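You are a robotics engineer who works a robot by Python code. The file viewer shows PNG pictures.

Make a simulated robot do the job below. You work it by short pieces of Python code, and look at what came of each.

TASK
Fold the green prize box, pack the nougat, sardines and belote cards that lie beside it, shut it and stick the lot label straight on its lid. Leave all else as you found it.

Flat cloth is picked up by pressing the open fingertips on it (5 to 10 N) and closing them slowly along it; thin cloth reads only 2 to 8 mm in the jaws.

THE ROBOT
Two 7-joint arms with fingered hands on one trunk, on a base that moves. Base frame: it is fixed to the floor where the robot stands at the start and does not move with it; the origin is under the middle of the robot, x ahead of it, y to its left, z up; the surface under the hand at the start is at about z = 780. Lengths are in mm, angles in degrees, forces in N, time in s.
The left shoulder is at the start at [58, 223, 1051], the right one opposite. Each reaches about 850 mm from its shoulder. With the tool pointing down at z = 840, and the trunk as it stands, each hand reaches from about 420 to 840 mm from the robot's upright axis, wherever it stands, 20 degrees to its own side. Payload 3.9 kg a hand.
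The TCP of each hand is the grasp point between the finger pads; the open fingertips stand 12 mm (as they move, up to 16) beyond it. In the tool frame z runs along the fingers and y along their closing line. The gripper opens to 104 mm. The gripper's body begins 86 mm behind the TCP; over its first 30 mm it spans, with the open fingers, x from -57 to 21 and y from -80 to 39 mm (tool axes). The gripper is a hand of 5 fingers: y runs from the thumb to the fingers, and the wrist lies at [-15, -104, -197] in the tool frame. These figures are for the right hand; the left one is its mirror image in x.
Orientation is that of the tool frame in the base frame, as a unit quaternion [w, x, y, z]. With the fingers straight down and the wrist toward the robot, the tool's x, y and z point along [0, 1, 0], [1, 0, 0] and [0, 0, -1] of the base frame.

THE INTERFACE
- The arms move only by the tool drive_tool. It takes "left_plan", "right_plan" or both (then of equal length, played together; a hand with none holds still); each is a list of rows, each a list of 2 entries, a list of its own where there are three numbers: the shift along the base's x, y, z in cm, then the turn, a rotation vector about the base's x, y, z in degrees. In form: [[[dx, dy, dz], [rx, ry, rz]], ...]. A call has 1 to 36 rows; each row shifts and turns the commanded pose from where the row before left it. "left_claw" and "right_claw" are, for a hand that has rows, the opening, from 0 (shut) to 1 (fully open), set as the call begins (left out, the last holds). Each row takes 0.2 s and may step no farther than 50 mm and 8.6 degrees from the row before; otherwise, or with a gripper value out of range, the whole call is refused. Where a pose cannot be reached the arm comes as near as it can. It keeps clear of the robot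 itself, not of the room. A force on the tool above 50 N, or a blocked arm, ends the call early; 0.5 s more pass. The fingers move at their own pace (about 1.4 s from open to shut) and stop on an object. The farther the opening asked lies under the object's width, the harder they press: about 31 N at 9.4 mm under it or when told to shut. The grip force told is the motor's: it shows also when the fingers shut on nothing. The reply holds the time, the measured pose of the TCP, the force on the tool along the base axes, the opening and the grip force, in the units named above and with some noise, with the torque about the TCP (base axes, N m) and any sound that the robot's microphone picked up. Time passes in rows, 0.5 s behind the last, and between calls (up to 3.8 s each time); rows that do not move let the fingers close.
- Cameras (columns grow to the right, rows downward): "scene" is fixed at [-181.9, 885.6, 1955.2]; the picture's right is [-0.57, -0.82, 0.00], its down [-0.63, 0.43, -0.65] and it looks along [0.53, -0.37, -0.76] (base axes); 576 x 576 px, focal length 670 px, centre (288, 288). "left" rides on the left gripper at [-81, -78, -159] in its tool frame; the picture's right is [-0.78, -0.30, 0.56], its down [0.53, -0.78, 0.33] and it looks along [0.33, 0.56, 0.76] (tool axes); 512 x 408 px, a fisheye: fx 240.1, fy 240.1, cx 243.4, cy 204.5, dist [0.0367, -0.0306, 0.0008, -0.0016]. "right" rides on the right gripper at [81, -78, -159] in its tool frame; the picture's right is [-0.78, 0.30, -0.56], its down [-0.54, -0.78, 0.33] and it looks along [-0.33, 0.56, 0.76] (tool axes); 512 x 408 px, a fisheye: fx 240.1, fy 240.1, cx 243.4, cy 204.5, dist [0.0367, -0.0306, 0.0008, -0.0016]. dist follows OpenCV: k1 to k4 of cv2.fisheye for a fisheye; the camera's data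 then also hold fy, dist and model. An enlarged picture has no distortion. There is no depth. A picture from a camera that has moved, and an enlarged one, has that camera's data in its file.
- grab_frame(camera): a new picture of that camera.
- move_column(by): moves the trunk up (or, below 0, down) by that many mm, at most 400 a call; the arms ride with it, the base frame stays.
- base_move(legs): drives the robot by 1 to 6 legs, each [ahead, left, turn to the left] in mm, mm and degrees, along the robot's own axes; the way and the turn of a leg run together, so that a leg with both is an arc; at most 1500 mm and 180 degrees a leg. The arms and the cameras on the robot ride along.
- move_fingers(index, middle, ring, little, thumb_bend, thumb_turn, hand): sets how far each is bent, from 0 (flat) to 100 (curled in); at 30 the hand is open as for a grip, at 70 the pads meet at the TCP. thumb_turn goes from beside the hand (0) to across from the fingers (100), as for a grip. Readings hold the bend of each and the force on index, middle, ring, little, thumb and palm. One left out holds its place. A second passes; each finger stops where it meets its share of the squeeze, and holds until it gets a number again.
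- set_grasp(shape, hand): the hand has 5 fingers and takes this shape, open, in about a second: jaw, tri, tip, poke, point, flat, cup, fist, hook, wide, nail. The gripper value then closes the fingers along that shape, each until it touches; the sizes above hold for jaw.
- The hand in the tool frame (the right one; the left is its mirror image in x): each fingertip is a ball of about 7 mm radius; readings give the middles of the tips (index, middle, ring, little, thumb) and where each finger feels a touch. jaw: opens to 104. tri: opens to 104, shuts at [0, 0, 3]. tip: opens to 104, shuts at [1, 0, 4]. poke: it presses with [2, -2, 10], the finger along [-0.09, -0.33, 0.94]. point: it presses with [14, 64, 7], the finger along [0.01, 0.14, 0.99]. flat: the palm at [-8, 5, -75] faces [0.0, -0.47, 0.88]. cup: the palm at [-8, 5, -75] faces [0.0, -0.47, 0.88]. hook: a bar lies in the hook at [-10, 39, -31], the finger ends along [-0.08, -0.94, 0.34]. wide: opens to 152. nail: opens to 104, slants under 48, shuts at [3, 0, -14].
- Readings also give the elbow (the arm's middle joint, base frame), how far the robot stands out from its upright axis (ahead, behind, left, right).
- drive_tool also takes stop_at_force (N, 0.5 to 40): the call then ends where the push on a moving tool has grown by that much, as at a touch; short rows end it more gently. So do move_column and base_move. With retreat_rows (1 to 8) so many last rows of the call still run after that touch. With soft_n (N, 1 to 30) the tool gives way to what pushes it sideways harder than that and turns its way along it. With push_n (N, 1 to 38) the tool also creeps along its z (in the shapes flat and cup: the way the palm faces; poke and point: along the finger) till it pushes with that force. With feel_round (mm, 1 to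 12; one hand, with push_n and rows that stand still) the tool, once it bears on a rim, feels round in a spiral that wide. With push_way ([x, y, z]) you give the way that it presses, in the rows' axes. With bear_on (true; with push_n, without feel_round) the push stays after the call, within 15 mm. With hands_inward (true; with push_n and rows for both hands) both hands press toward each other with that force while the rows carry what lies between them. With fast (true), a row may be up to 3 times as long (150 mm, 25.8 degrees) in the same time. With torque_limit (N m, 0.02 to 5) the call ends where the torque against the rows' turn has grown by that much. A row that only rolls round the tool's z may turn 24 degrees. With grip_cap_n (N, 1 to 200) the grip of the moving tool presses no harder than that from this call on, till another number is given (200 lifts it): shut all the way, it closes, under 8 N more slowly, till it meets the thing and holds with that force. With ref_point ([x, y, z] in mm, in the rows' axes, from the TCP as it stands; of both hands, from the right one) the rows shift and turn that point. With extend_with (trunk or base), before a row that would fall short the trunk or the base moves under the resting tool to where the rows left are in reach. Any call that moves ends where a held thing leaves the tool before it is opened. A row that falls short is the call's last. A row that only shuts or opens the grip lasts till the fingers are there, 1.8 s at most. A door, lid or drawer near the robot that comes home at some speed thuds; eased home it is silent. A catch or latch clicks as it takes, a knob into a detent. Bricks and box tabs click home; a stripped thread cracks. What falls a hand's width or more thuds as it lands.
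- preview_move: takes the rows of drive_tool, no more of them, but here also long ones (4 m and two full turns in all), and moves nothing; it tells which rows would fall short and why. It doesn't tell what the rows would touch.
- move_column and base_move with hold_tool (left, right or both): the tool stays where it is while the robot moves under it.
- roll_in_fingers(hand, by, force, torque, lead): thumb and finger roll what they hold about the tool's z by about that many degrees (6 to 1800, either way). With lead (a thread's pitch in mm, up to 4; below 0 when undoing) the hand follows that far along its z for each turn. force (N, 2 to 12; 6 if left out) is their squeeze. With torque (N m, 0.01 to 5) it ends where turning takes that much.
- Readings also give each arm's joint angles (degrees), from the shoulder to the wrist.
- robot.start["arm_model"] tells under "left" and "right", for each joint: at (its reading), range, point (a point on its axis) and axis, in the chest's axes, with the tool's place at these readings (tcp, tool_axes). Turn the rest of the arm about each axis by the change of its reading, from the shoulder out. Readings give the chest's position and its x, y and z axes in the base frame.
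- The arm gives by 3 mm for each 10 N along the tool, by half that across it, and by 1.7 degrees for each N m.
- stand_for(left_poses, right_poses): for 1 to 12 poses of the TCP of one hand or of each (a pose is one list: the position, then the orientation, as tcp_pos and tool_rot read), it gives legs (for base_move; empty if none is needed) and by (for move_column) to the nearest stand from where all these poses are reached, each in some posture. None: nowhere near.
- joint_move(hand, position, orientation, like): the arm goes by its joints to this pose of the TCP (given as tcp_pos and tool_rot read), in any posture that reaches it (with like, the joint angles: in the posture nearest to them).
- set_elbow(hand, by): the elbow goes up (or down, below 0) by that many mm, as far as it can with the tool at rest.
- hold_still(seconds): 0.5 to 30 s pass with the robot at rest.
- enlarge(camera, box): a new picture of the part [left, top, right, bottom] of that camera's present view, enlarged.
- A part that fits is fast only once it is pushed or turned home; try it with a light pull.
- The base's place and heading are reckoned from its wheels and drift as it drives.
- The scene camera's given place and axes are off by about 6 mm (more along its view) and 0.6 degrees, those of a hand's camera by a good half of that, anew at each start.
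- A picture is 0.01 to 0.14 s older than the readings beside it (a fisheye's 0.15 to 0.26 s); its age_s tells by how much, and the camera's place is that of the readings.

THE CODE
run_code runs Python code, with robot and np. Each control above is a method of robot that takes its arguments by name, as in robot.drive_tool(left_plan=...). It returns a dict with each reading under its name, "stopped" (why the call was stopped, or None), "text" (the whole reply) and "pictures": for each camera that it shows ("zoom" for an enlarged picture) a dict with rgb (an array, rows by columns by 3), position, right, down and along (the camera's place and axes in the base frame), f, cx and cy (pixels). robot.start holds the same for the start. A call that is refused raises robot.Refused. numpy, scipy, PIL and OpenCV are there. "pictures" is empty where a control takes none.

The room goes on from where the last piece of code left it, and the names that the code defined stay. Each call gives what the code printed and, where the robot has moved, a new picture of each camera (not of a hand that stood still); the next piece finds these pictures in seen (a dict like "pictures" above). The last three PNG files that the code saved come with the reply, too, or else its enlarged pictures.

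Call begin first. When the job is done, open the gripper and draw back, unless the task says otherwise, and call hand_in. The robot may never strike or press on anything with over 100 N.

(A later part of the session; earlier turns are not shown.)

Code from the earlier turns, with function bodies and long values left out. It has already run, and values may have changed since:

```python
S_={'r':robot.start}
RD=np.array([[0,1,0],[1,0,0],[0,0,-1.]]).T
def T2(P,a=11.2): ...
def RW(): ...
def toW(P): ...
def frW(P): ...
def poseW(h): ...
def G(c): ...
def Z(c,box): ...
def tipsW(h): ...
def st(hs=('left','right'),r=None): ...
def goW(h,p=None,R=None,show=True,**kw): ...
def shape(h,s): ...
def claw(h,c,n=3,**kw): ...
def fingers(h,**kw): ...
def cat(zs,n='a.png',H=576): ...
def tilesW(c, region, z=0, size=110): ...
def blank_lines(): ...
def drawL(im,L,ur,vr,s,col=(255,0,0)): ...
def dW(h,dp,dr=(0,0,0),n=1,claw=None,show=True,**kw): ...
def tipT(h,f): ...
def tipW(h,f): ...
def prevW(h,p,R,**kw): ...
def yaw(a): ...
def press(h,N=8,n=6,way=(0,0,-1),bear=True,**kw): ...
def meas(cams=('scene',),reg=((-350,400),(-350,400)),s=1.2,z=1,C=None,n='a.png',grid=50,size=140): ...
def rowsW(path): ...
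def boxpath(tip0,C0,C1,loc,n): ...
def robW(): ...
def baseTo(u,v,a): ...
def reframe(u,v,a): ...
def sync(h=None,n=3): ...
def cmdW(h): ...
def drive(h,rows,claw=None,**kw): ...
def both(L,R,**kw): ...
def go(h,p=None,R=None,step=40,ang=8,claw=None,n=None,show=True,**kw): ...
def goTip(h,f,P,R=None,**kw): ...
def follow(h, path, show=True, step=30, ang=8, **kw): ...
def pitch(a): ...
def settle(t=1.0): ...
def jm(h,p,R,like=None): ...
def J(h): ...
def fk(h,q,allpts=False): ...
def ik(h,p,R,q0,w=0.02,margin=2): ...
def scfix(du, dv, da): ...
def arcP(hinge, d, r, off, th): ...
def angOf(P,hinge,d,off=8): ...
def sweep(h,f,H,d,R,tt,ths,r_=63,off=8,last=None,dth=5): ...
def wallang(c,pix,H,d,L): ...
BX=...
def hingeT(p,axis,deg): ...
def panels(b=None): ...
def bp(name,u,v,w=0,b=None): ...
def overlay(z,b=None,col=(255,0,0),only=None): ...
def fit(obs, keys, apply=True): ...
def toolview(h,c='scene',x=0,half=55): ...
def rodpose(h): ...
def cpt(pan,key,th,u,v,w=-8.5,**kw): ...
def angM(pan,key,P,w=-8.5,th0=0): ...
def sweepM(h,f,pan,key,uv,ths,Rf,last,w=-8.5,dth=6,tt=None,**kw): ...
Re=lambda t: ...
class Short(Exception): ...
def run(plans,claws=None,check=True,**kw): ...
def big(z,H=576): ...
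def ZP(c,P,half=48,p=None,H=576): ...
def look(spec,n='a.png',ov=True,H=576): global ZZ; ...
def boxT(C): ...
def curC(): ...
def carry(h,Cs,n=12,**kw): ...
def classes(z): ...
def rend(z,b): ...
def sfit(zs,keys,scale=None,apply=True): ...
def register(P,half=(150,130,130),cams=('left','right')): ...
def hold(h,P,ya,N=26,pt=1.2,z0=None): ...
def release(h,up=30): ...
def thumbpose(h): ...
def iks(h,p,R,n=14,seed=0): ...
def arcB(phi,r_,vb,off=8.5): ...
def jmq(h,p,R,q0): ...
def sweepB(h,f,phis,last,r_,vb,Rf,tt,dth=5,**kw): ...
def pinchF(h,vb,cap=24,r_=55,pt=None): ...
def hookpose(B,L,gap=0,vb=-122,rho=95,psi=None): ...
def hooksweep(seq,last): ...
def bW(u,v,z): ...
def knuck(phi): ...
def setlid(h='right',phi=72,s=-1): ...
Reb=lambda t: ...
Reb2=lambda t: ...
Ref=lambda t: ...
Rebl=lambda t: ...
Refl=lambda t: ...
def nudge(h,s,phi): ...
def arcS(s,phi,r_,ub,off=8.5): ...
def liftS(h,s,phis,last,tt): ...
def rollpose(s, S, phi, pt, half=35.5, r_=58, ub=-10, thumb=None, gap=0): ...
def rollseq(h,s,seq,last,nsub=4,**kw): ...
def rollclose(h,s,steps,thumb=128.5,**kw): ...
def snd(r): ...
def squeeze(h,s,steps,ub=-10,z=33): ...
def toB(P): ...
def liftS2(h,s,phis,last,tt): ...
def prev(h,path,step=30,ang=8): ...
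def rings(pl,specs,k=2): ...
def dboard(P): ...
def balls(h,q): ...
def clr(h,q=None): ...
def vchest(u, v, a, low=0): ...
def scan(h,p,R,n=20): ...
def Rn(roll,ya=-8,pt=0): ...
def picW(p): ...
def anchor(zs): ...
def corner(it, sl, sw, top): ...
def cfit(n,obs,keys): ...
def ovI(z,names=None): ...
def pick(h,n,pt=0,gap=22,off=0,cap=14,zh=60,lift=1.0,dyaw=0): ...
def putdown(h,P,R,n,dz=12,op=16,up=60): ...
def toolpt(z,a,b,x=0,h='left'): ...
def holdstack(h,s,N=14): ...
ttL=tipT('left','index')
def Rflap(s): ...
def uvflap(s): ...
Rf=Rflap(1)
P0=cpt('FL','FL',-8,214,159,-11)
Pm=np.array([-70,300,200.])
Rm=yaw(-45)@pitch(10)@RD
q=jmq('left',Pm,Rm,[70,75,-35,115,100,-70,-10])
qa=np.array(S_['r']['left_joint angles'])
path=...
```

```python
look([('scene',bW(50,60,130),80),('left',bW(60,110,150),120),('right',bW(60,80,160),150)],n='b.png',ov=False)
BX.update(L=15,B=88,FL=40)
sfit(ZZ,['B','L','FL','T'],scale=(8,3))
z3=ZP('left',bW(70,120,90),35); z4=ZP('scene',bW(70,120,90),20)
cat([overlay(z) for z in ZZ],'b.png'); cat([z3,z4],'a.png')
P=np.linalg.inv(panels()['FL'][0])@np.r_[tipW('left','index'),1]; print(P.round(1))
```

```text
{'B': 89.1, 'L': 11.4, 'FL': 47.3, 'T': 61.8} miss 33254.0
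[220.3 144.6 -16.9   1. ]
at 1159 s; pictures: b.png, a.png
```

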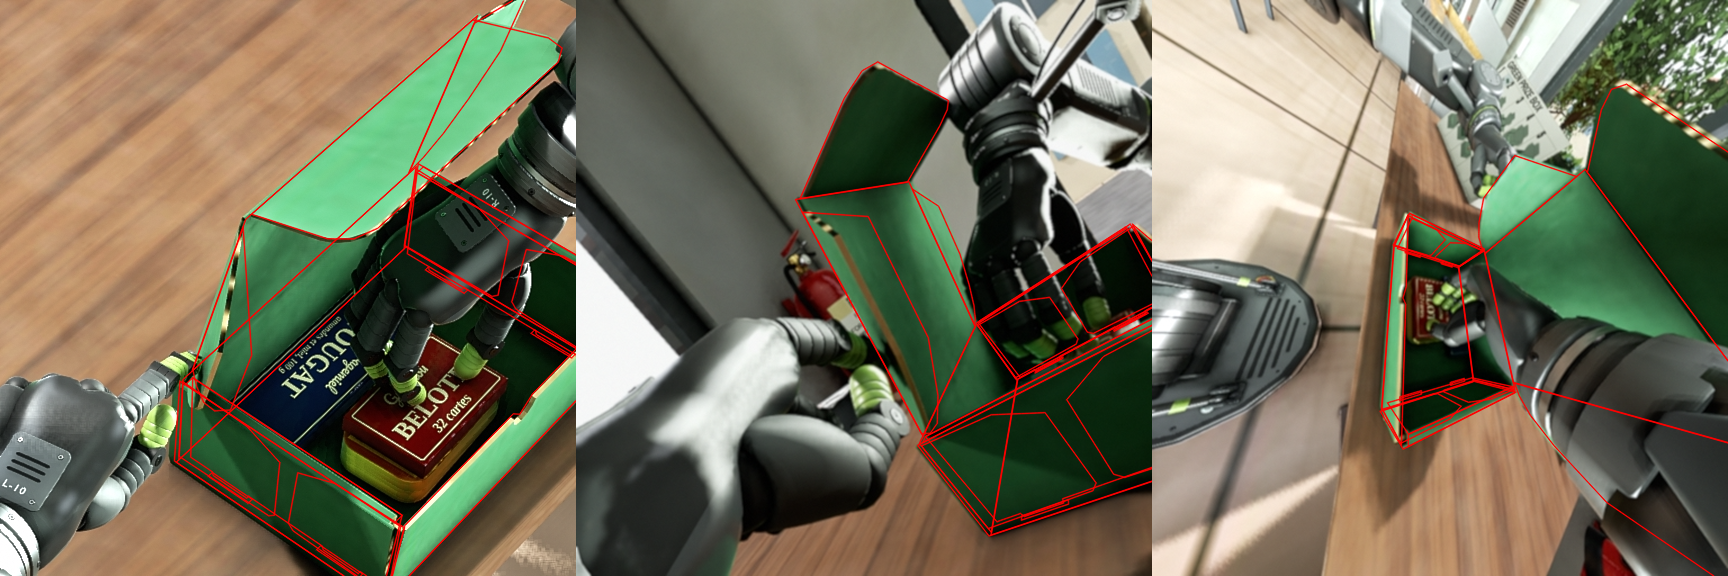

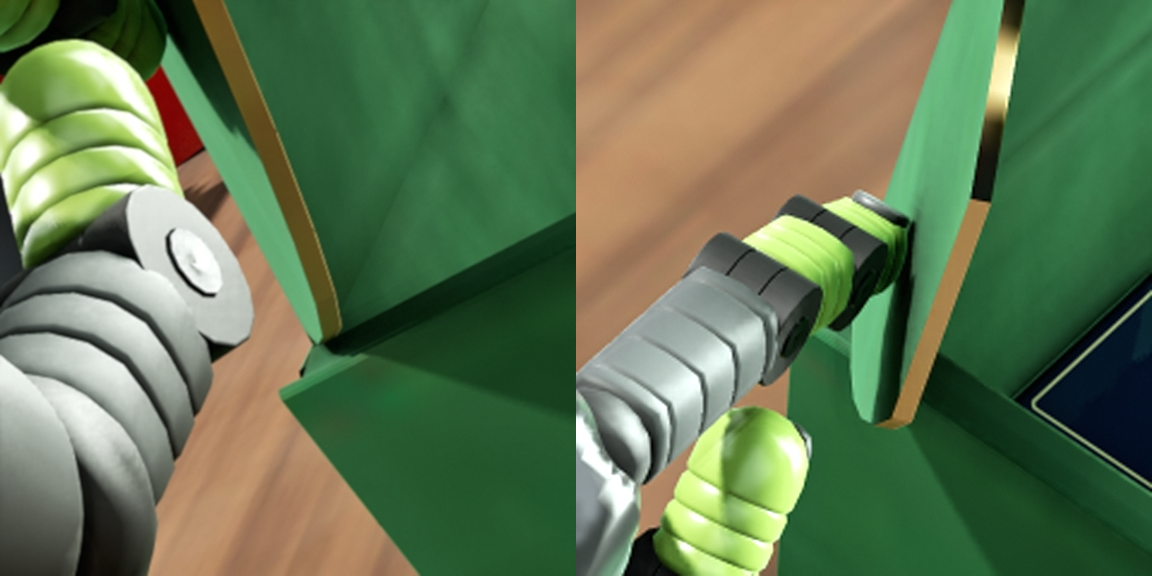

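```python
def flappt(s,F,d,rho=60,lean=None):
    b=dict(BX); n='FL' if s>0 else 'FR'
    le=13*np.cos(np.radians(F)) if lean is None else lean
    b.update(B=85.5+0.25*le,L=0.75*le); b[n]=F
    return (panels(b)[n][0]@np.array([155+rho,s*(109+d),-8.5,1]))[:3]
def flapseq(h,s,seq,last,tt):
    o='left' if h=='right' else 'right'; Rf=Rflap(s)
    for cur in seq:
        path=[]
        for t in (1/3,2/3,1):
            F,d=np.array(last)*(1-t)+np.array(cur)*t; path.append((flappt(s,F,d)-Rf(F)@tt,Rf(F)))
        last=cur; r=follow(h,path,show=False)
        print(cur,r[h+'_finger forces'],(RW().T@np.array(r[h+'_wrist_force'])).round(1),'| o',r[o+'_finger forces'],(RW().T@np.array(r[o+'_wrist_force'])).round(1),r['stopped'] or '')
        if r['stopped']: break
    return last
print(toB(tipW('left','index')).round(1),[toB(flappt(1,*a)).round(1) for a in [(42,42),(50,50),(62,52),(75,52)]])
lastF=flapseq('left',1,[(50,50),(62,52),(75,52)],(45,44),ttL)
BX.update(L=3,B=86.5,FL=75,T=65)
look([('scene',bW(50,80,130),60),('left',bW(60,110,150),120),('right',bW(60,80,160),150)],n='b.png',ov=True)
```

```text
[ 53.3 145.6 139. ] [array([ 54.2, 145.9, 135.2]), array([ 44.9, 147.7, 135.1]), array([ 38.9, 140.9, 136.2]), array([ 36.6, 130.7, 138.3])]
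(50, 50) [3.4, 0.1, 0.0, 0.0, 0.1, 0.1] [3.7 0.7 0.1] | o [4.5, 0.1, 0.0, 0.0, 9.5, 0.0] [-0.1  0.7 13.1] 
(62, 52) [2.9, 0.0, 0.0, 0.0, 0.1, 0.0] [3.3 1.3 1.6] | o [1.6, 0.0, 0.1, 0.0, 12.5, 0.0] [-0.   0.4 14.6] 
(75, 52) [2.8, 0.0, 0.0, 0.0, 0.1, 0.0] [ 0.2  2.2 -0.8] | o [4.2, 0.0, 0.0, 0.0, 9.3, 0.0] [ 0.3  1.1 13.1]
at 1163 s; pictures: scene, left, b.png
```

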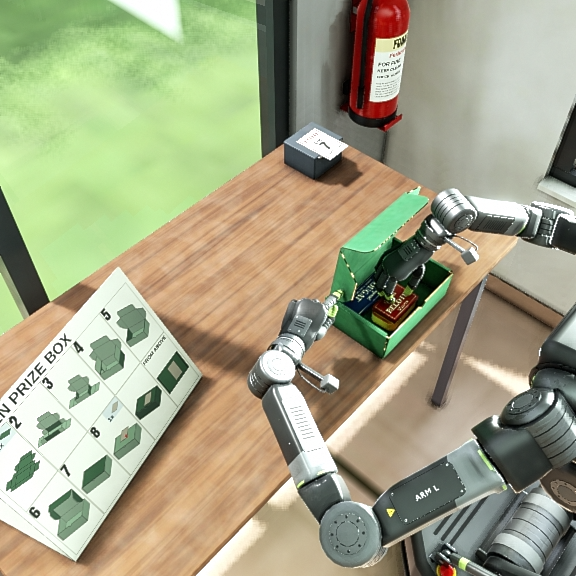

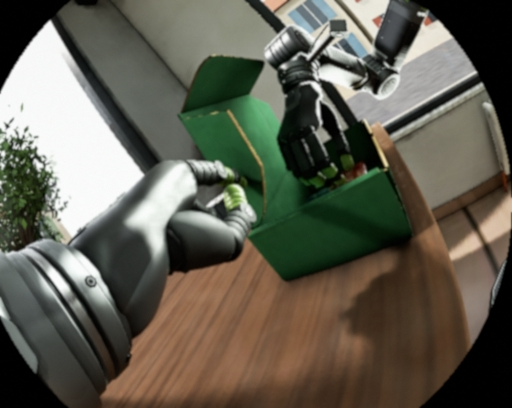

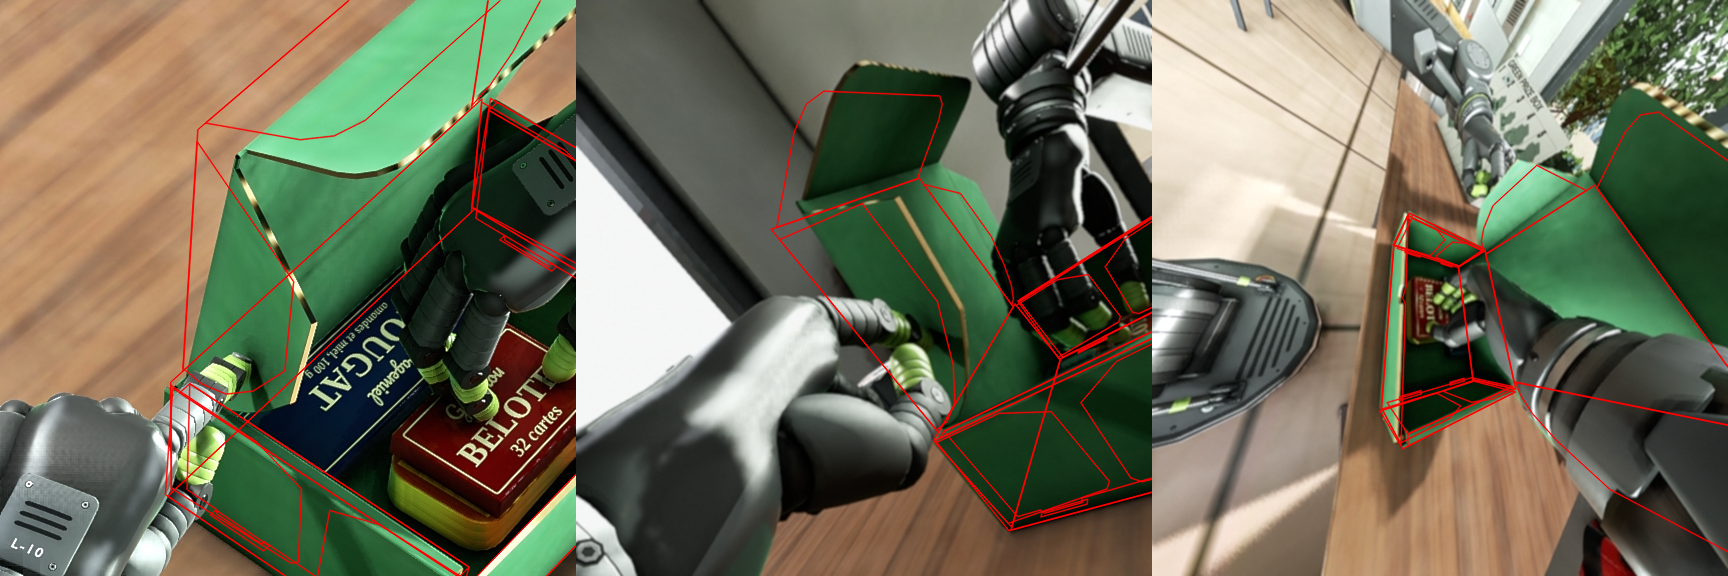

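```python
lastF=flapseq('left',1,[(90,53),(105,52),(118,50)],lastF,ttL)
look([('scene',bW(50,80,130),60),('left',bW(60,90,150),120),('right',bW(60,80,160),150)],n='b.png',ov=False)
BX.update(L=2,B=86,FL=118,T=65)
cat([overlay(z) for z in ZZ],'b.png')
```

```text
(90, 53) [2.5, 0.0, 0.1, 0.1, 0.0, 0.0] [ 0.1  3.4 -1.3] | o [5.9, 0.0, 0.0, 0.1, 9.2, 0.0] [ 0.6 -0.6 15.3] 
(105, 52) [2.5, 0.0, 0.0, 0.1, 0.1, 0.0] [-0.7  2.3 -1. ] | o [2.2, 0.1, 0.0, 0.0, 11.9, 0.0] [-0.3 -2.6 13.9] 
(118, 50) [3.7, 0.1, 0.1, 0.0, 0.0, 0.0] [-1.2  2.9  0. ] | o [3.8, 0.0, 0.0, 0.0, 10.3, 0.1] [-0.9 -2.1 14.3]
at 1166 s; pictures: scene, left, b.png
```

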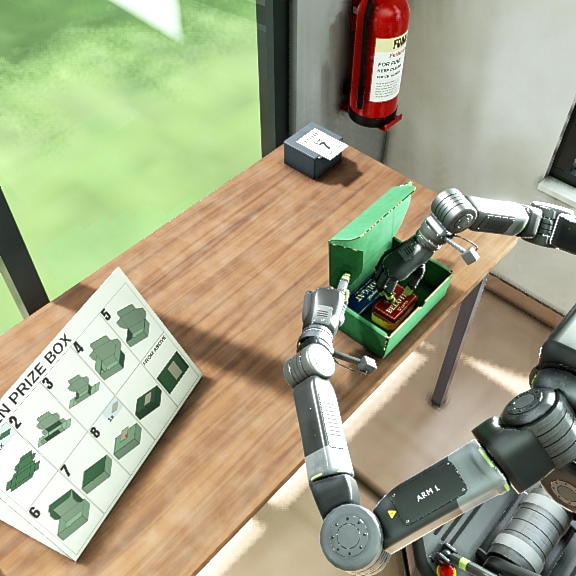

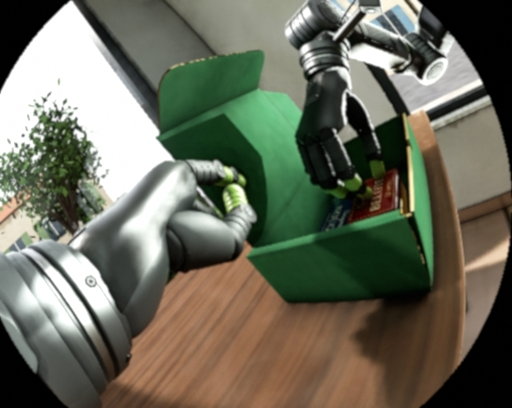

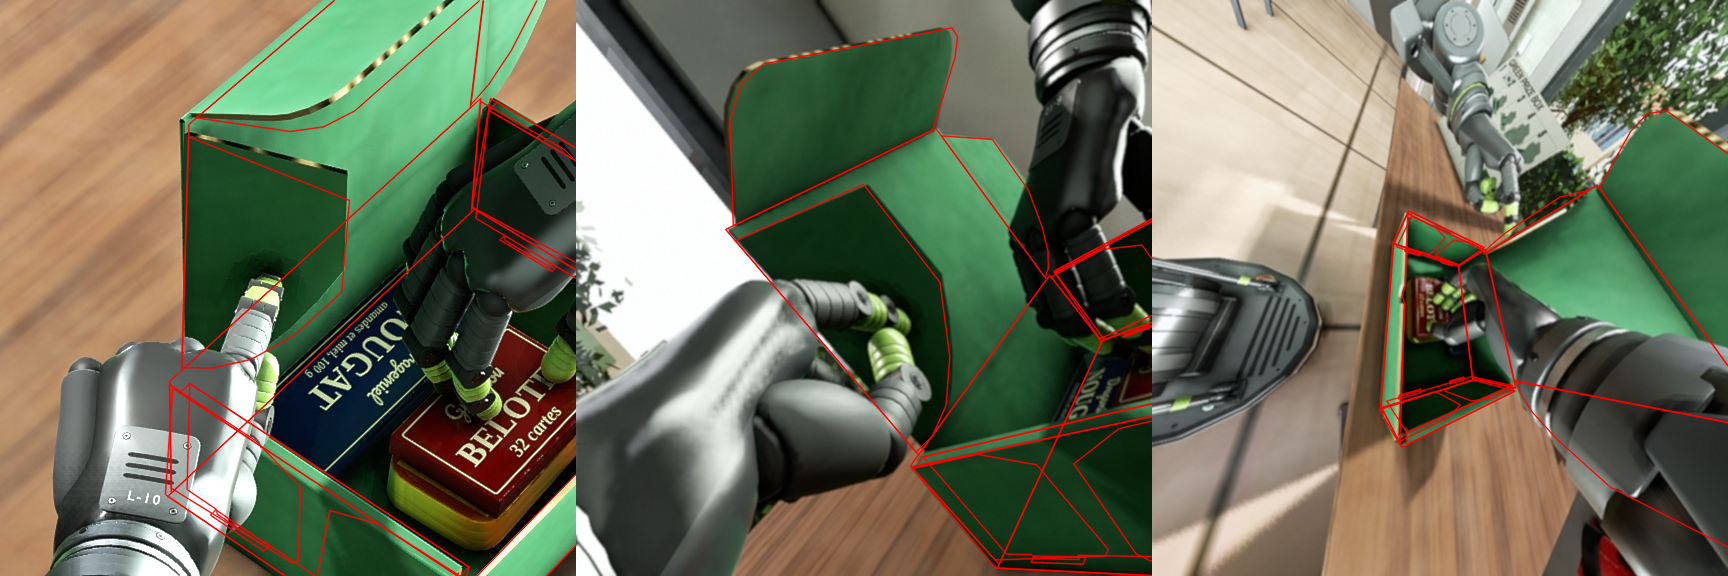

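```python
lastF=flapseq('left',1,[(127,52)],lastF,ttL)
zq=[ZP('scene',bW(60,80,150),50),ZP('right',bW(60,80,160),80)]
def retreat(h,s,last,tt):
    Rf=Rflap(s)
    follow(h,[(flappt(s,F,52)-Rf(F)@tt,Rf(F)) for F in (115,100,85,72)]+[(bW(35,175*s,145)-Rf(60)@tt,Rf(60))],step=15,show=False)
retreat('left',1,lastF,ttL)
look([('scene',bW(60,80,150),50),('left',bW(60,100,150),100),('right',bW(60,80,160),80)],n='b.png',ov=False)
cat(zq,'a.png')
BX.update(L=0,B=85.5,FL=90,T=65)
cat([overlay(z) for z in ZZ],'b.png')
```

```text
(127, 52) [3.2, 0.1, 0.1, 0.0, 0.0, 0.0] [-1.7  2.3  0.8] | o [4.1, 0.1, 0.0, 0.1, 11.0, 0.1] [ 0.7 -1.8 14.8]
at 1169 s; pictures: scene, left, a.png, b.png
```

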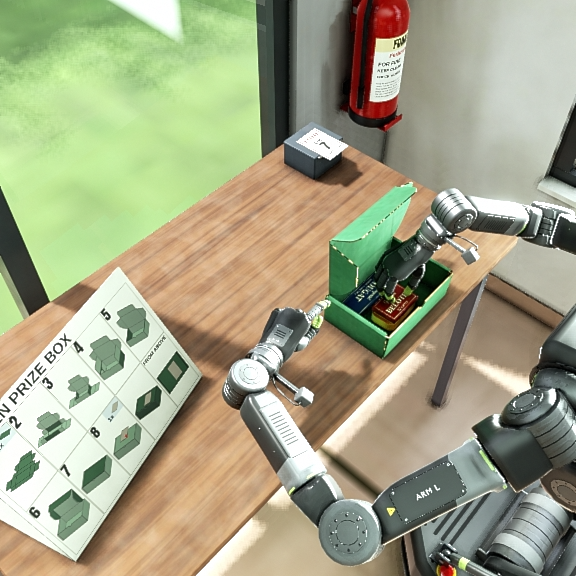

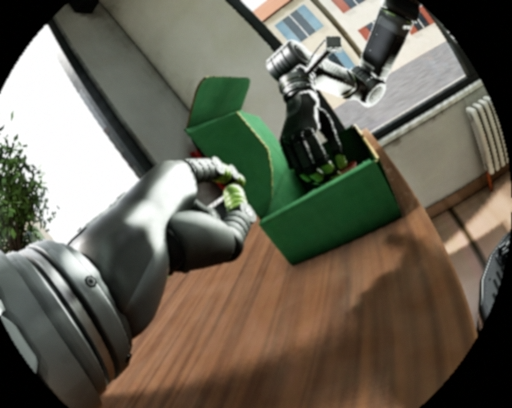

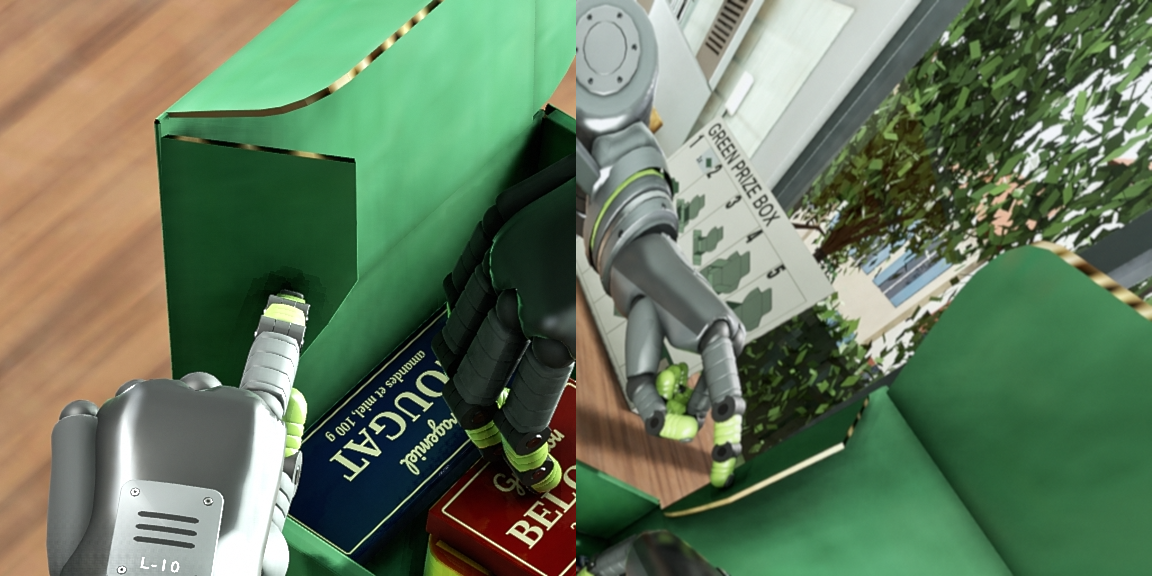

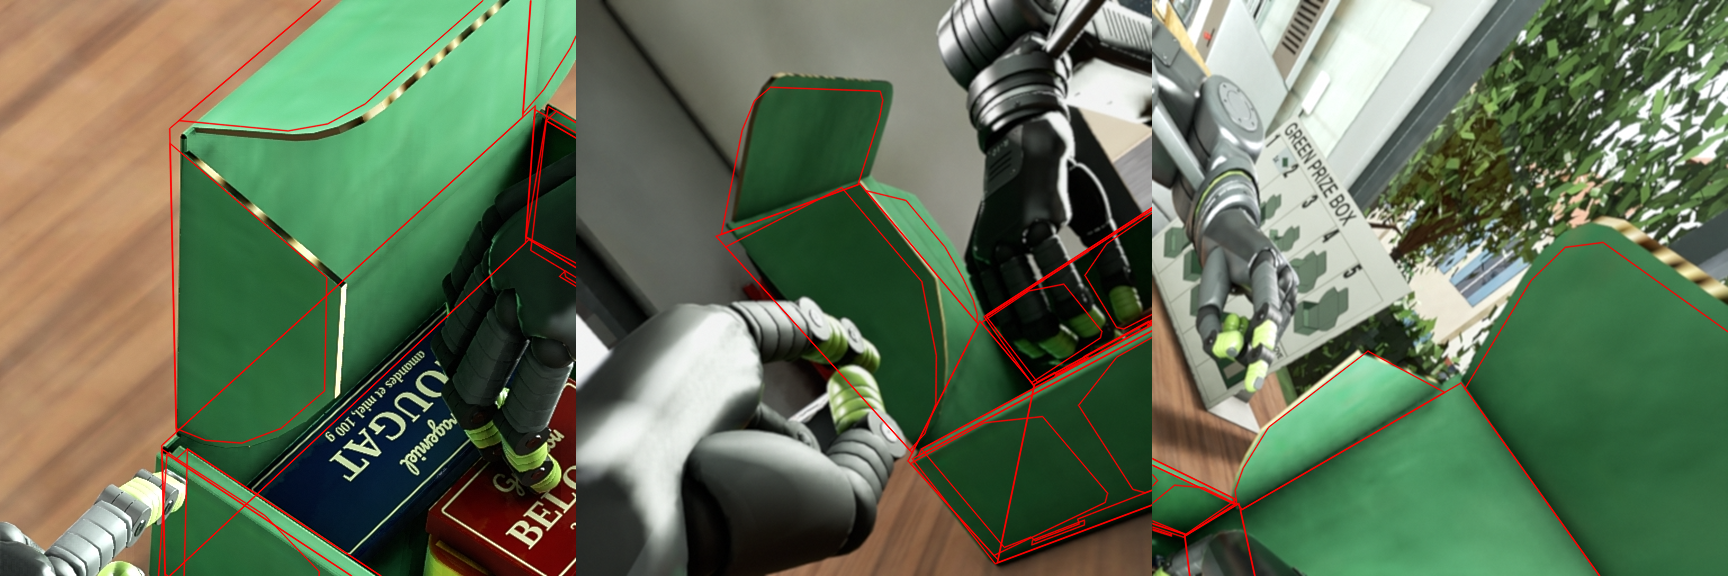

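```python
z0,z1,z2=ZZ
fit([(z0,186,150,'FL',301,109),(z0,343,283,'FL',278,177),(z0,337,397,'FL',222,177),(z0,196,131,'T',308,104)],['L','FL'])
fit([(z2,212,351,'FL',278,177),(z1,861-576,189,'FL',278,177),(z1,940-576,277,'FL',222,177),(z1,733-576,232,'FL',301,109)],['L','FL'])
```

```text
{'L': 2.5, 'FL': 92.7} res [0.8 1.1 0.5 0.8]
{'L': 3.3, 'FL': 94.9} res [2.6 2.8 2.5 2.3]
at 1169 s; pictures: none, as the robot has not moved
```

```python
b0=dict(BX); BX['FL']=130
fit([(zq[0],166,137,'FL',301,109),(zq[0],356,160,'FL',278,177),(zq[0],358,278,'FL',222,177)],['L','FL']); BX.update(b0); BX.update(L=2.7,FL=93)
goW('left',bW(-70,240,150),yaw(-55)@pitch(10)@RD,show=False)
release('right',40)
R=yaw(BX['a']+65)@RD
follow('right',[(bW(-25,-12,108),R),(bW(-55,-130,125),R),(bW(-70,-240,150),R)],step=22,show=False)
def holdstack(h,s,N=14,ya=48):
    R=yaw(BX['a']-ya*s)@pitch(0)@RD
    shape(h,'jaw'); claw(h,0.25,4)
    follow(h,[(bW(-70,140*s,128),R),(bW(-45,60*s,118),R),(bW(-24,10*s,105),R),(bW(-20,10*s,64),R)],step=22,show=False)
    r=dW(h,[0,0,-18],n=8,stop_at_force=2.5,show=False)
    if not r['stopped']: print('NO TOUCH')
    press(h,N,n=6)
holdstack('left',1); J('left')
shape('right','point'); settle(1.0); ttR=tipT('right','index'); print(ttR)
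def flappt(s,F,d,rho=63,lean=None):
    b=dict(BX); n='FL' if s>0 else 'FR'
    le=np.interp(F,[0,15,35,72,100,121,132],[2,9,15,12,6,1,-1]) if lean is None else lean
    b.update(B=85.5+0.25*le,L=0.75*le); b[n]=F
    return (panels(b)[n][0]@np.array([155+rho,s*(109+d),-8.5,1]))[:3]
Rf=Rflap(-1); P0=flappt(-1,-10,54)
path=[(bW(0,-270,150)-Rf(0)@ttR,Rf(0)),(bW(100,-235,140)-Rf(0)@ttR,Rf(0)),(P0+[6,-30,0]-Rf(0)@ttR,Rf(0)),(P0-Rf(0)@ttR,Rf(0))]
print(toB(P0).round(),prev('right',path+[(flappt(-1,t,52)-Rf(t)@ttR,Rf(t)) for t in (30,60,90,130)]))
```

```text
{'L': -1.2, 'FL': 139.0} res [1.4 0.8 0.6]
t=1172.6 stop=None
  r p=[-48.2, 3.7, 83.1] rot=[-0.2, 0.0, 65.9] F=[0.6, -0.1, -1.2] op=25.5 ff=[0.1, 0.2, 0.1, 0.0, 0.0, 0.1]
t=1187.5 stop=None
  l p=[-49.3, 23.8, 48.8] rot=[0.1, -0.1, -46.9] F=[-0.8, 0.6, 12.8] op=27.8 ff=[3.5, 1.2, 0.0, 0.1, 7.7, 0.0]
  j left [73.7, 30.2, -65.9, 116.1, 55.4, -76.2, 30.1] elbow [-190.  390.  156.]
[14.2 61.9 -0.5]
[ 104. -161.  139.] ok
at 1190 s; pictures: scene, right, left
```

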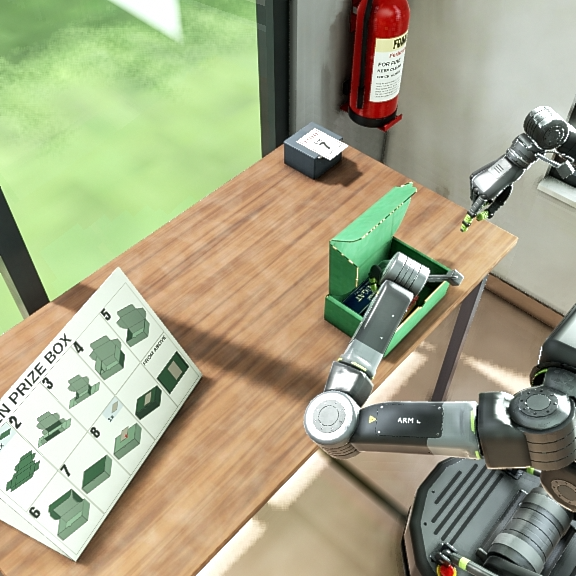

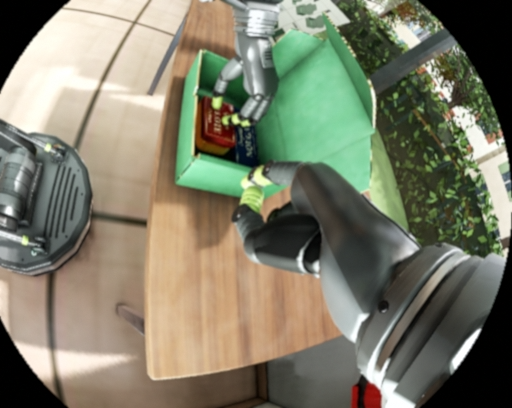

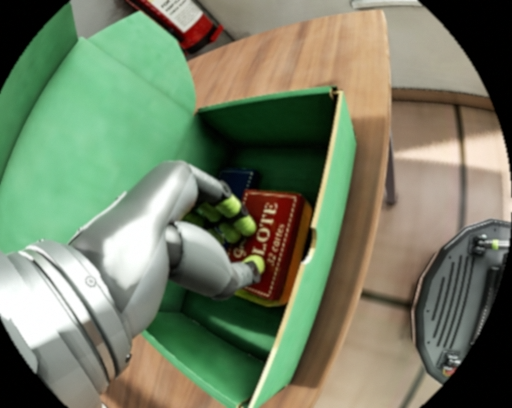

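```python
follow('right',path,step=22)
lastF=flapseq('right',-1,[(5,54),(20,54),(35,54),(55,54),(72,53),(90,52)],(-10,54),ttR)
BX.update(L=6,B=87.5,FR=90)
look([('scene',bW(50,-80,130),70),('left',bW(60,-90,150),120),('right',bW(60,-100,160),120)],n='b.png',ov=True)
```

```text
t=1194.3 stop=None
  r p=[84.8, -194.3, 95.1] rot=[28.8, -35.0, 74.9] F=[-0.4, -0.1, 0.1] op=0.1 ff=[0.1, 0.0, 0.0, 0.0, 0.0, 0.0]
   (resync right e=5.0 ea=0.3) []
(5, 54) [0.5, 0.0, 0.0, 0.0, 0.0, 0.1] [ 0.9 -0.1  0.6] | o [2.0, 1.5, 0.0, 0.0, 10.5, 0.1] [-0.8 -0.3 14.1] 
(20, 54) [1.9, 0.0, 0.1, 0.0, 0.0, 0.0] [ 1.4 -0.  -0.7] | o [2.1, 1.6, 0.0, 0.0, 10.1, 0.1] [-1.4 -0.6 13.5] 
(35, 54) [2.7, 0.0, 0.1, 0.1, 0.1, 0.0] [ 1.9 -0.9 -0.3] | o [2.0, 1.5, 0.0, 0.0, 10.4, 0.0] [-1.2  0.9 13.2] 
(55, 54) [2.6, 0.0, 0.0, 0.0, 0.0, 0.0] [ 3.2 -1.7 -1. ] | o [2.0, 1.4, 0.1, 0.1, 10.5, 0.0] [-1.6  0.5 14.2] 
(72, 53) [1.9, 0.0, 0.0, 0.1, 0.1, 0.0] [ 1.1 -1.4  0.5] | o [2.0, 1.4, 0.0, 0.0, 10.2, 0.0] [-0.6  0.5 14.2] 
(90, 52) [2.0, 0.0, 0.0, 0.0, 0.0, 0.0] [ 0.3 -1.8  0.4] | o [2.0, 1.3, 0.0, 0.0, 10.1, 0.0] [-0.3  0.4 13.4]
at 1201 s; pictures: scene, right, b.png
```

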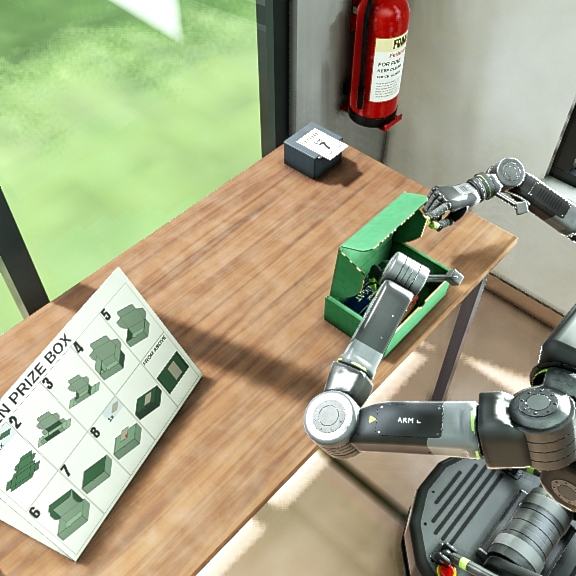

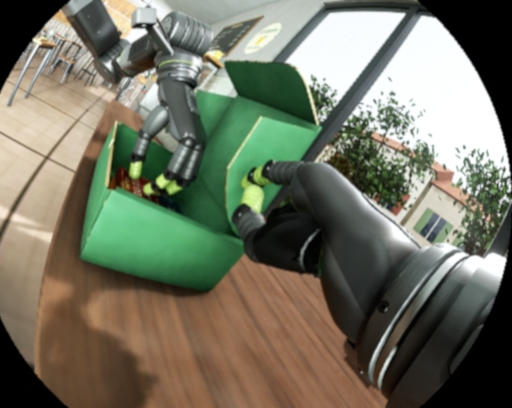

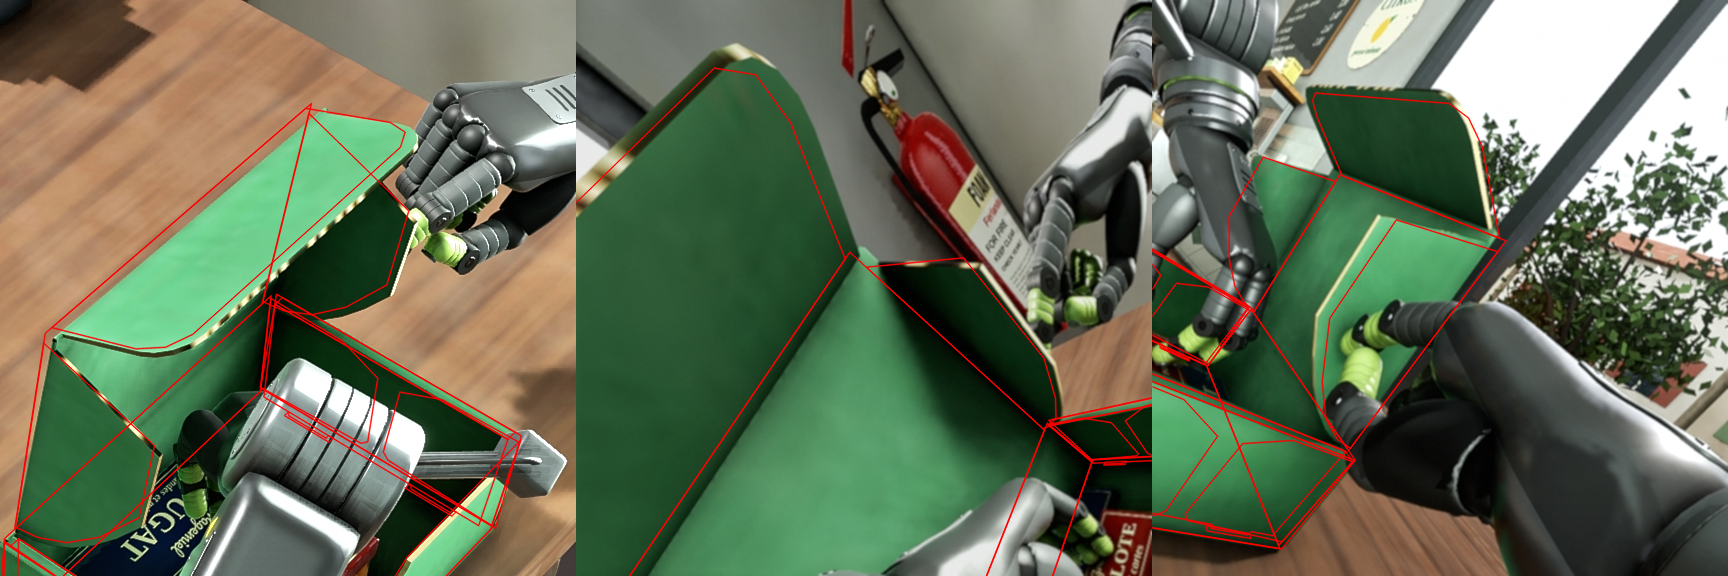

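```python
lastF=flapseq('right',-1,[(105,51),(120,50),(135,49)],lastF,ttR)
zq=[ZP('scene',bW(60,-80,150),50),ZP('left',bW(60,-80,160),80)]
def retreat(h,s,last,tt):
    Rf=Rflap(s)
    follow(h,[(flappt(s,F,52)-Rf(F)@tt,Rf(F)) for F in (120,105,90,75)]+[(bW(20,175*s,145)-Rf(60)@tt,Rf(60))],step=15,show=False)
retreat('right',-1,lastF,ttR)
look([('scene',bW(60,-80,150),50),('left',bW(60,-80,160),80),('right',bW(60,-100,150),100)],n='b.png',ov=False)
cat(zq,'a.png')
BX.update(L=2,B=86,FR=90,T=65)
cat([overlay(z) for z in ZZ],'b.png')
```

```text
(105, 51) [1.9, 0.1, 0.0, 0.0, 0.1, 0.0] [ 0.2 -2.1  0.2] | o [2.0, 1.4, 0.0, 0.0, 9.9, 0.0] [-1.2  0.3 14.3] 
(120, 50) [2.7, 0.0, 0.1, 0.0, 0.1, 0.0] [-0.3 -3.   0.4] | o [2.0, 1.4, 0.0, 0.0, 9.7, 0.0] [-0.4  0.7 13. ] 
(135, 49) [3.0, 0.0, 0.0, 0.1, 0.1, 0.1] [-1.8 -2.7 -0.2] | o [2.1, 1.3, 0.0, 0.1, 10.0, 0.1] [ 0.2  0.2 13.1]
at 1207 s; pictures: scene, right, a.png, b.png
```

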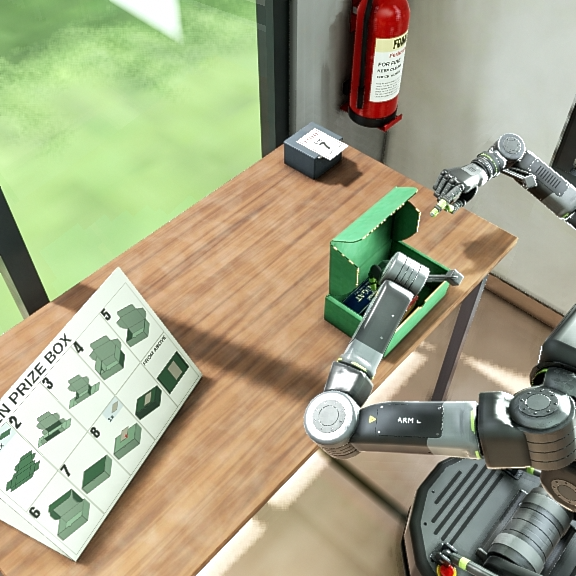

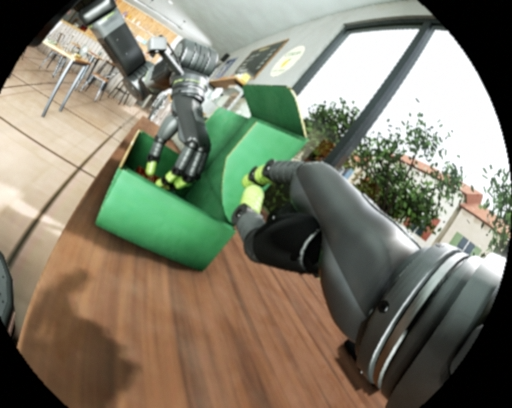

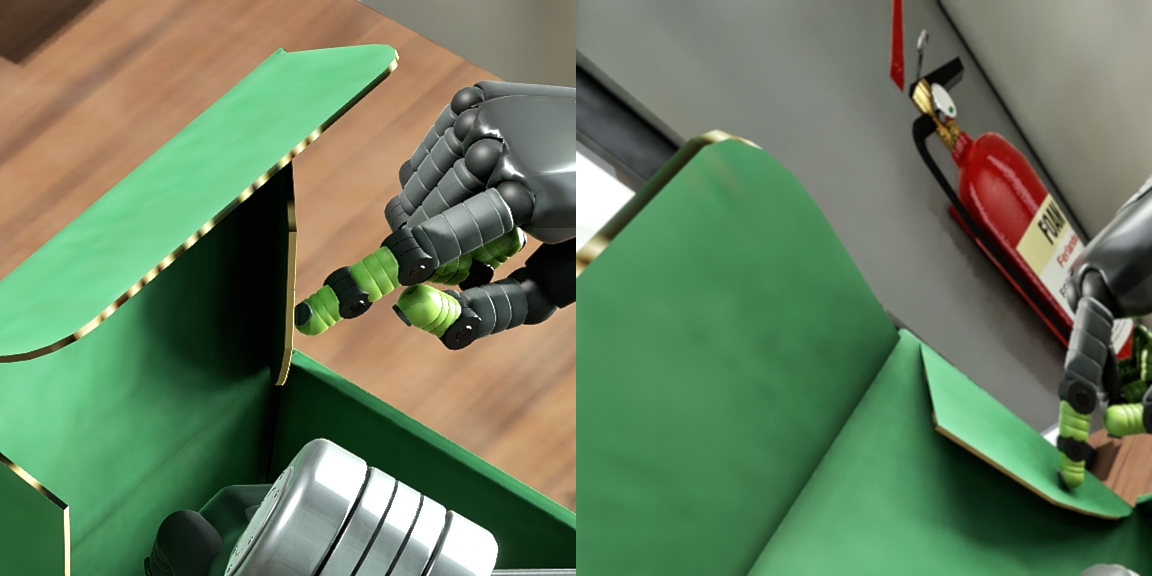

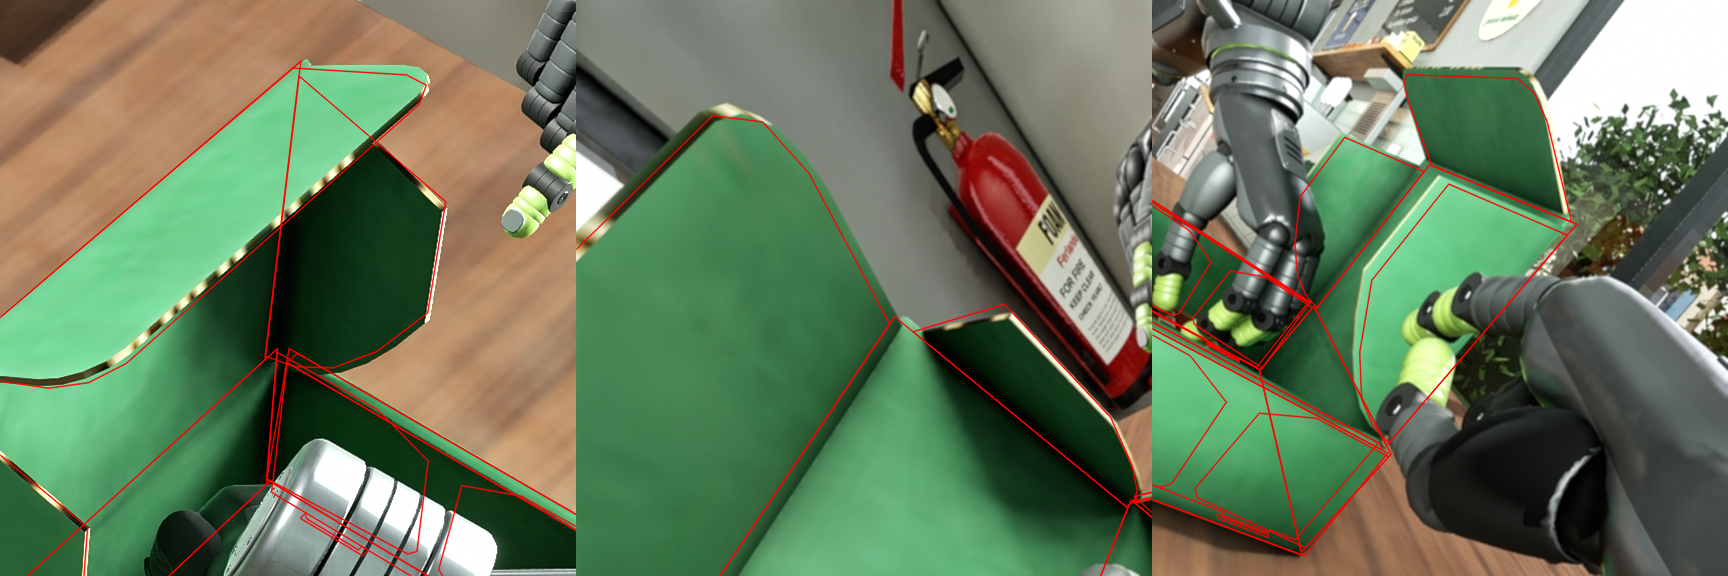

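```python
z0,z1,z2=ZZ
fit([(z0,444,208,'FR',278,-177),(z0,429,320,'FR',222,-177),(z0,306,60,'L',308,-109)],['L','FR'])
fit([(z1,924-576,329,'FR',301,-109),(z1,1011-576,315,'FR',278,-177),(z1,1118-576,424,'FR',222,-177),(z2,1440-1152,177,'FR',278,-177),(z2,1364-1152,269,'FR',222,-177)],['L','FR'])
b0=dict(BX); BX['FR']=135
fit([(zq[0],292,232,'FR',278,-177),(zq[0],288,340,'FR',222,-177),(zq[0],281,49,'L',308,-109),(zq[1],935-576,426,'FR',278,-177)],['L','FR']); BX.update(b0)
```

```text
{'L': 2.7, 'FR': 91.7} res [0.6 1.2 1.3]
{'L': 4.0, 'FR': 93.1} res [3.6 1.  2.3 2.5 4.9]
{'L': -1.8, 'FR': 139.0} res [0.6 2.8 1.2 2.9]
at 1207 s; pictures: none, as the robot has not moved
```

```python
BX.update(L=2.7,B=86,FR=92,FL=93)
release('left',40)
R=yaw(BX['a']-48)@RD
follow('left',[(bW(-28,10,105),R),(bW(-55,60,120),R),(bW(-100,150,135),R),(bW(-90,240,150),yaw(-55)@pitch(10)@RD)],step=22,show=False)
goW('right',bW(-60,-300,150),yaw(60)@pitch(20)@RD,show=False)
baseTo(-590,15,0.8); baseTo(-590,15,14); sync(n=2)
goW('left',bW(-100,230,150),yaw(-50)@pitch(10)@RD,show=False); goW('right',bW(-40,-250,150),yaw(68)@pitch(15)@RD,show=False); J('left'); J('right')
look([('left',bW(0,0,100),120),('right',bW(0,0,100),120)],n='a.png',ov=True)
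anchor(ZZ)
look([('scene',bW(0,0,80),110),('left',bW(0,0,100),120),('right',bW(0,0,100),120)],n='a.png',ov=True)
```

```text
t=1208.5 stop=None
  l p=[-48.2, 24.9, 82.6] rot=[0.3, 0.1, -46.9] F=[0.2, -0.3, -0.5] op=25.8 ff=[0.1, 0.1, 0.0, 0.0, 0.0, 0.0]
None [-590.1   17.2    0.7]
None [-588.7   15.8   14.2]
  j left [75.0, 45.4, -47.8, 108.2, 88.1, -71.4, -9.6] elbow [-430.  513.  190.]
  j right [19.9, 76.7, 8.5, 103.5, 114.6, -71.2, -40.4] elbow [-364. -488.  204.]
{'u': -28.7, 'v': 18.3, 'a': 1.7} miss 11851.0
reframe [-1.6  3.5  0. ] 0.74 robot [-586.8   19.8   13.4]
at 1221 s; pictures: scene, right, left, a.png
```

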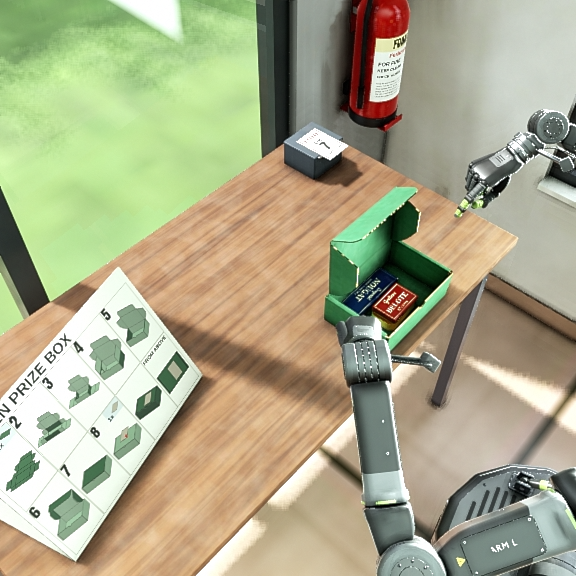

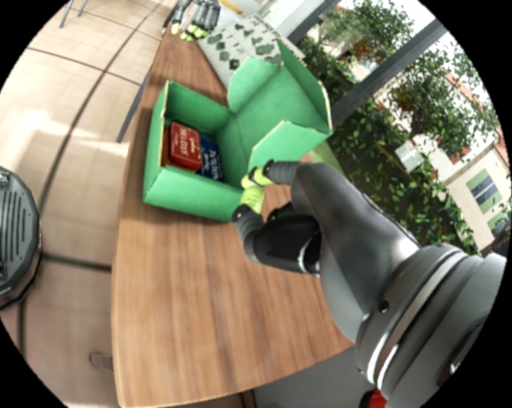

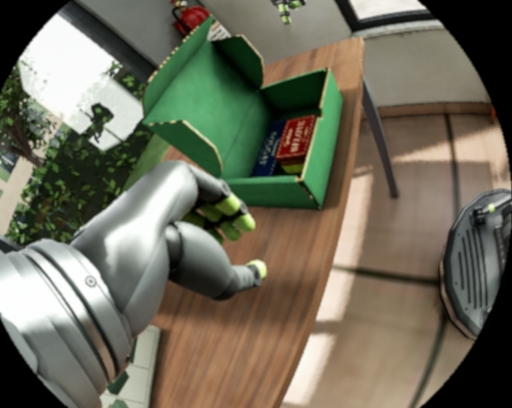

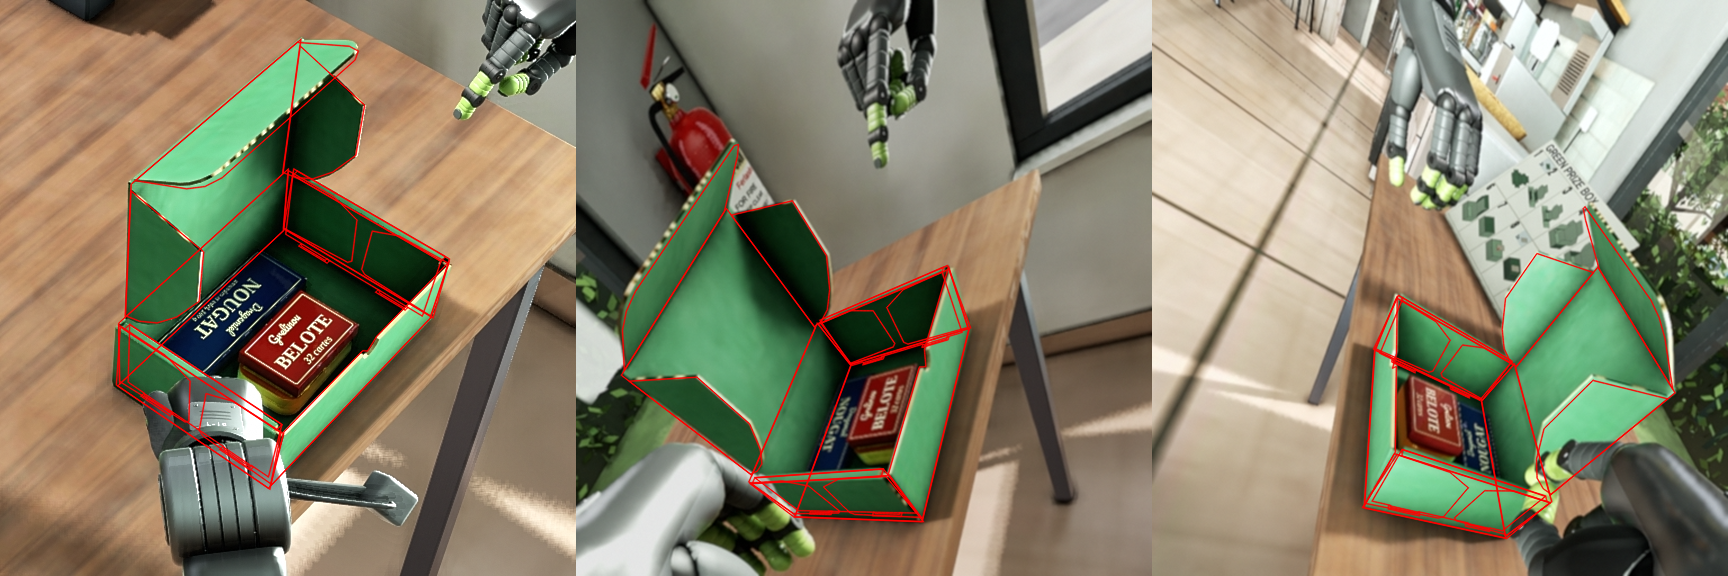

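```python
def lidpt(th,rho,v,B=89.5,w=8.5):
    t=np.radians(th); b=np.radians(B); H=np.array([78.5+76.5*np.cos(b),76.5*np.sin(b)])
    p=H+rho*np.array([-np.cos(t),np.sin(t)])+w*np.array([np.sin(t),np.cos(t)]); return bW(p[0],v,p[1])
claw('left',0.03,5)
RL=yaw(BX['a']-15)@pitch(38)@RD; tl=tipT('left','middle'); print(S_['r']['left_fingertips'])
pathL=[(bW(-135,120,120)-RL@tl,RL),(bW(-120,-45,60)-RL@tl,RL),(bW(-100,-45,28)-RL@tl,RL)]
print(prev('left',pathL+[(bW(-75,0,92)-RL@tl,RL)]))
RR=yaw(BX['a']+86)@pitch(30)@RD
pathR=[(bW(60,-200,190)-RR@ttR,RR),(bW(115,-150,190)-RR@ttR,RR),(lidpt(100,112,-88,B=86)-RR@ttR,RR)]
print(prev('right',pathR+[(lidpt(t,112,-88)-RR@ttR,RR) for t in (80,60,40)]+[(lidpt(30,50,-88)-RR@ttR,RR),(lidpt(0,100,-88)-RR@ttR,RR)]))
```

```text
[[-6.9, 7.7, 4.3], [10.7, 7.6, 3.0], [26.8, 9.6, 0.2], [43.0, 12.9, -11.9], [0.1, -9.2, 2.3]]
ok
ok
at 1223 s; pictures: scene, left
```

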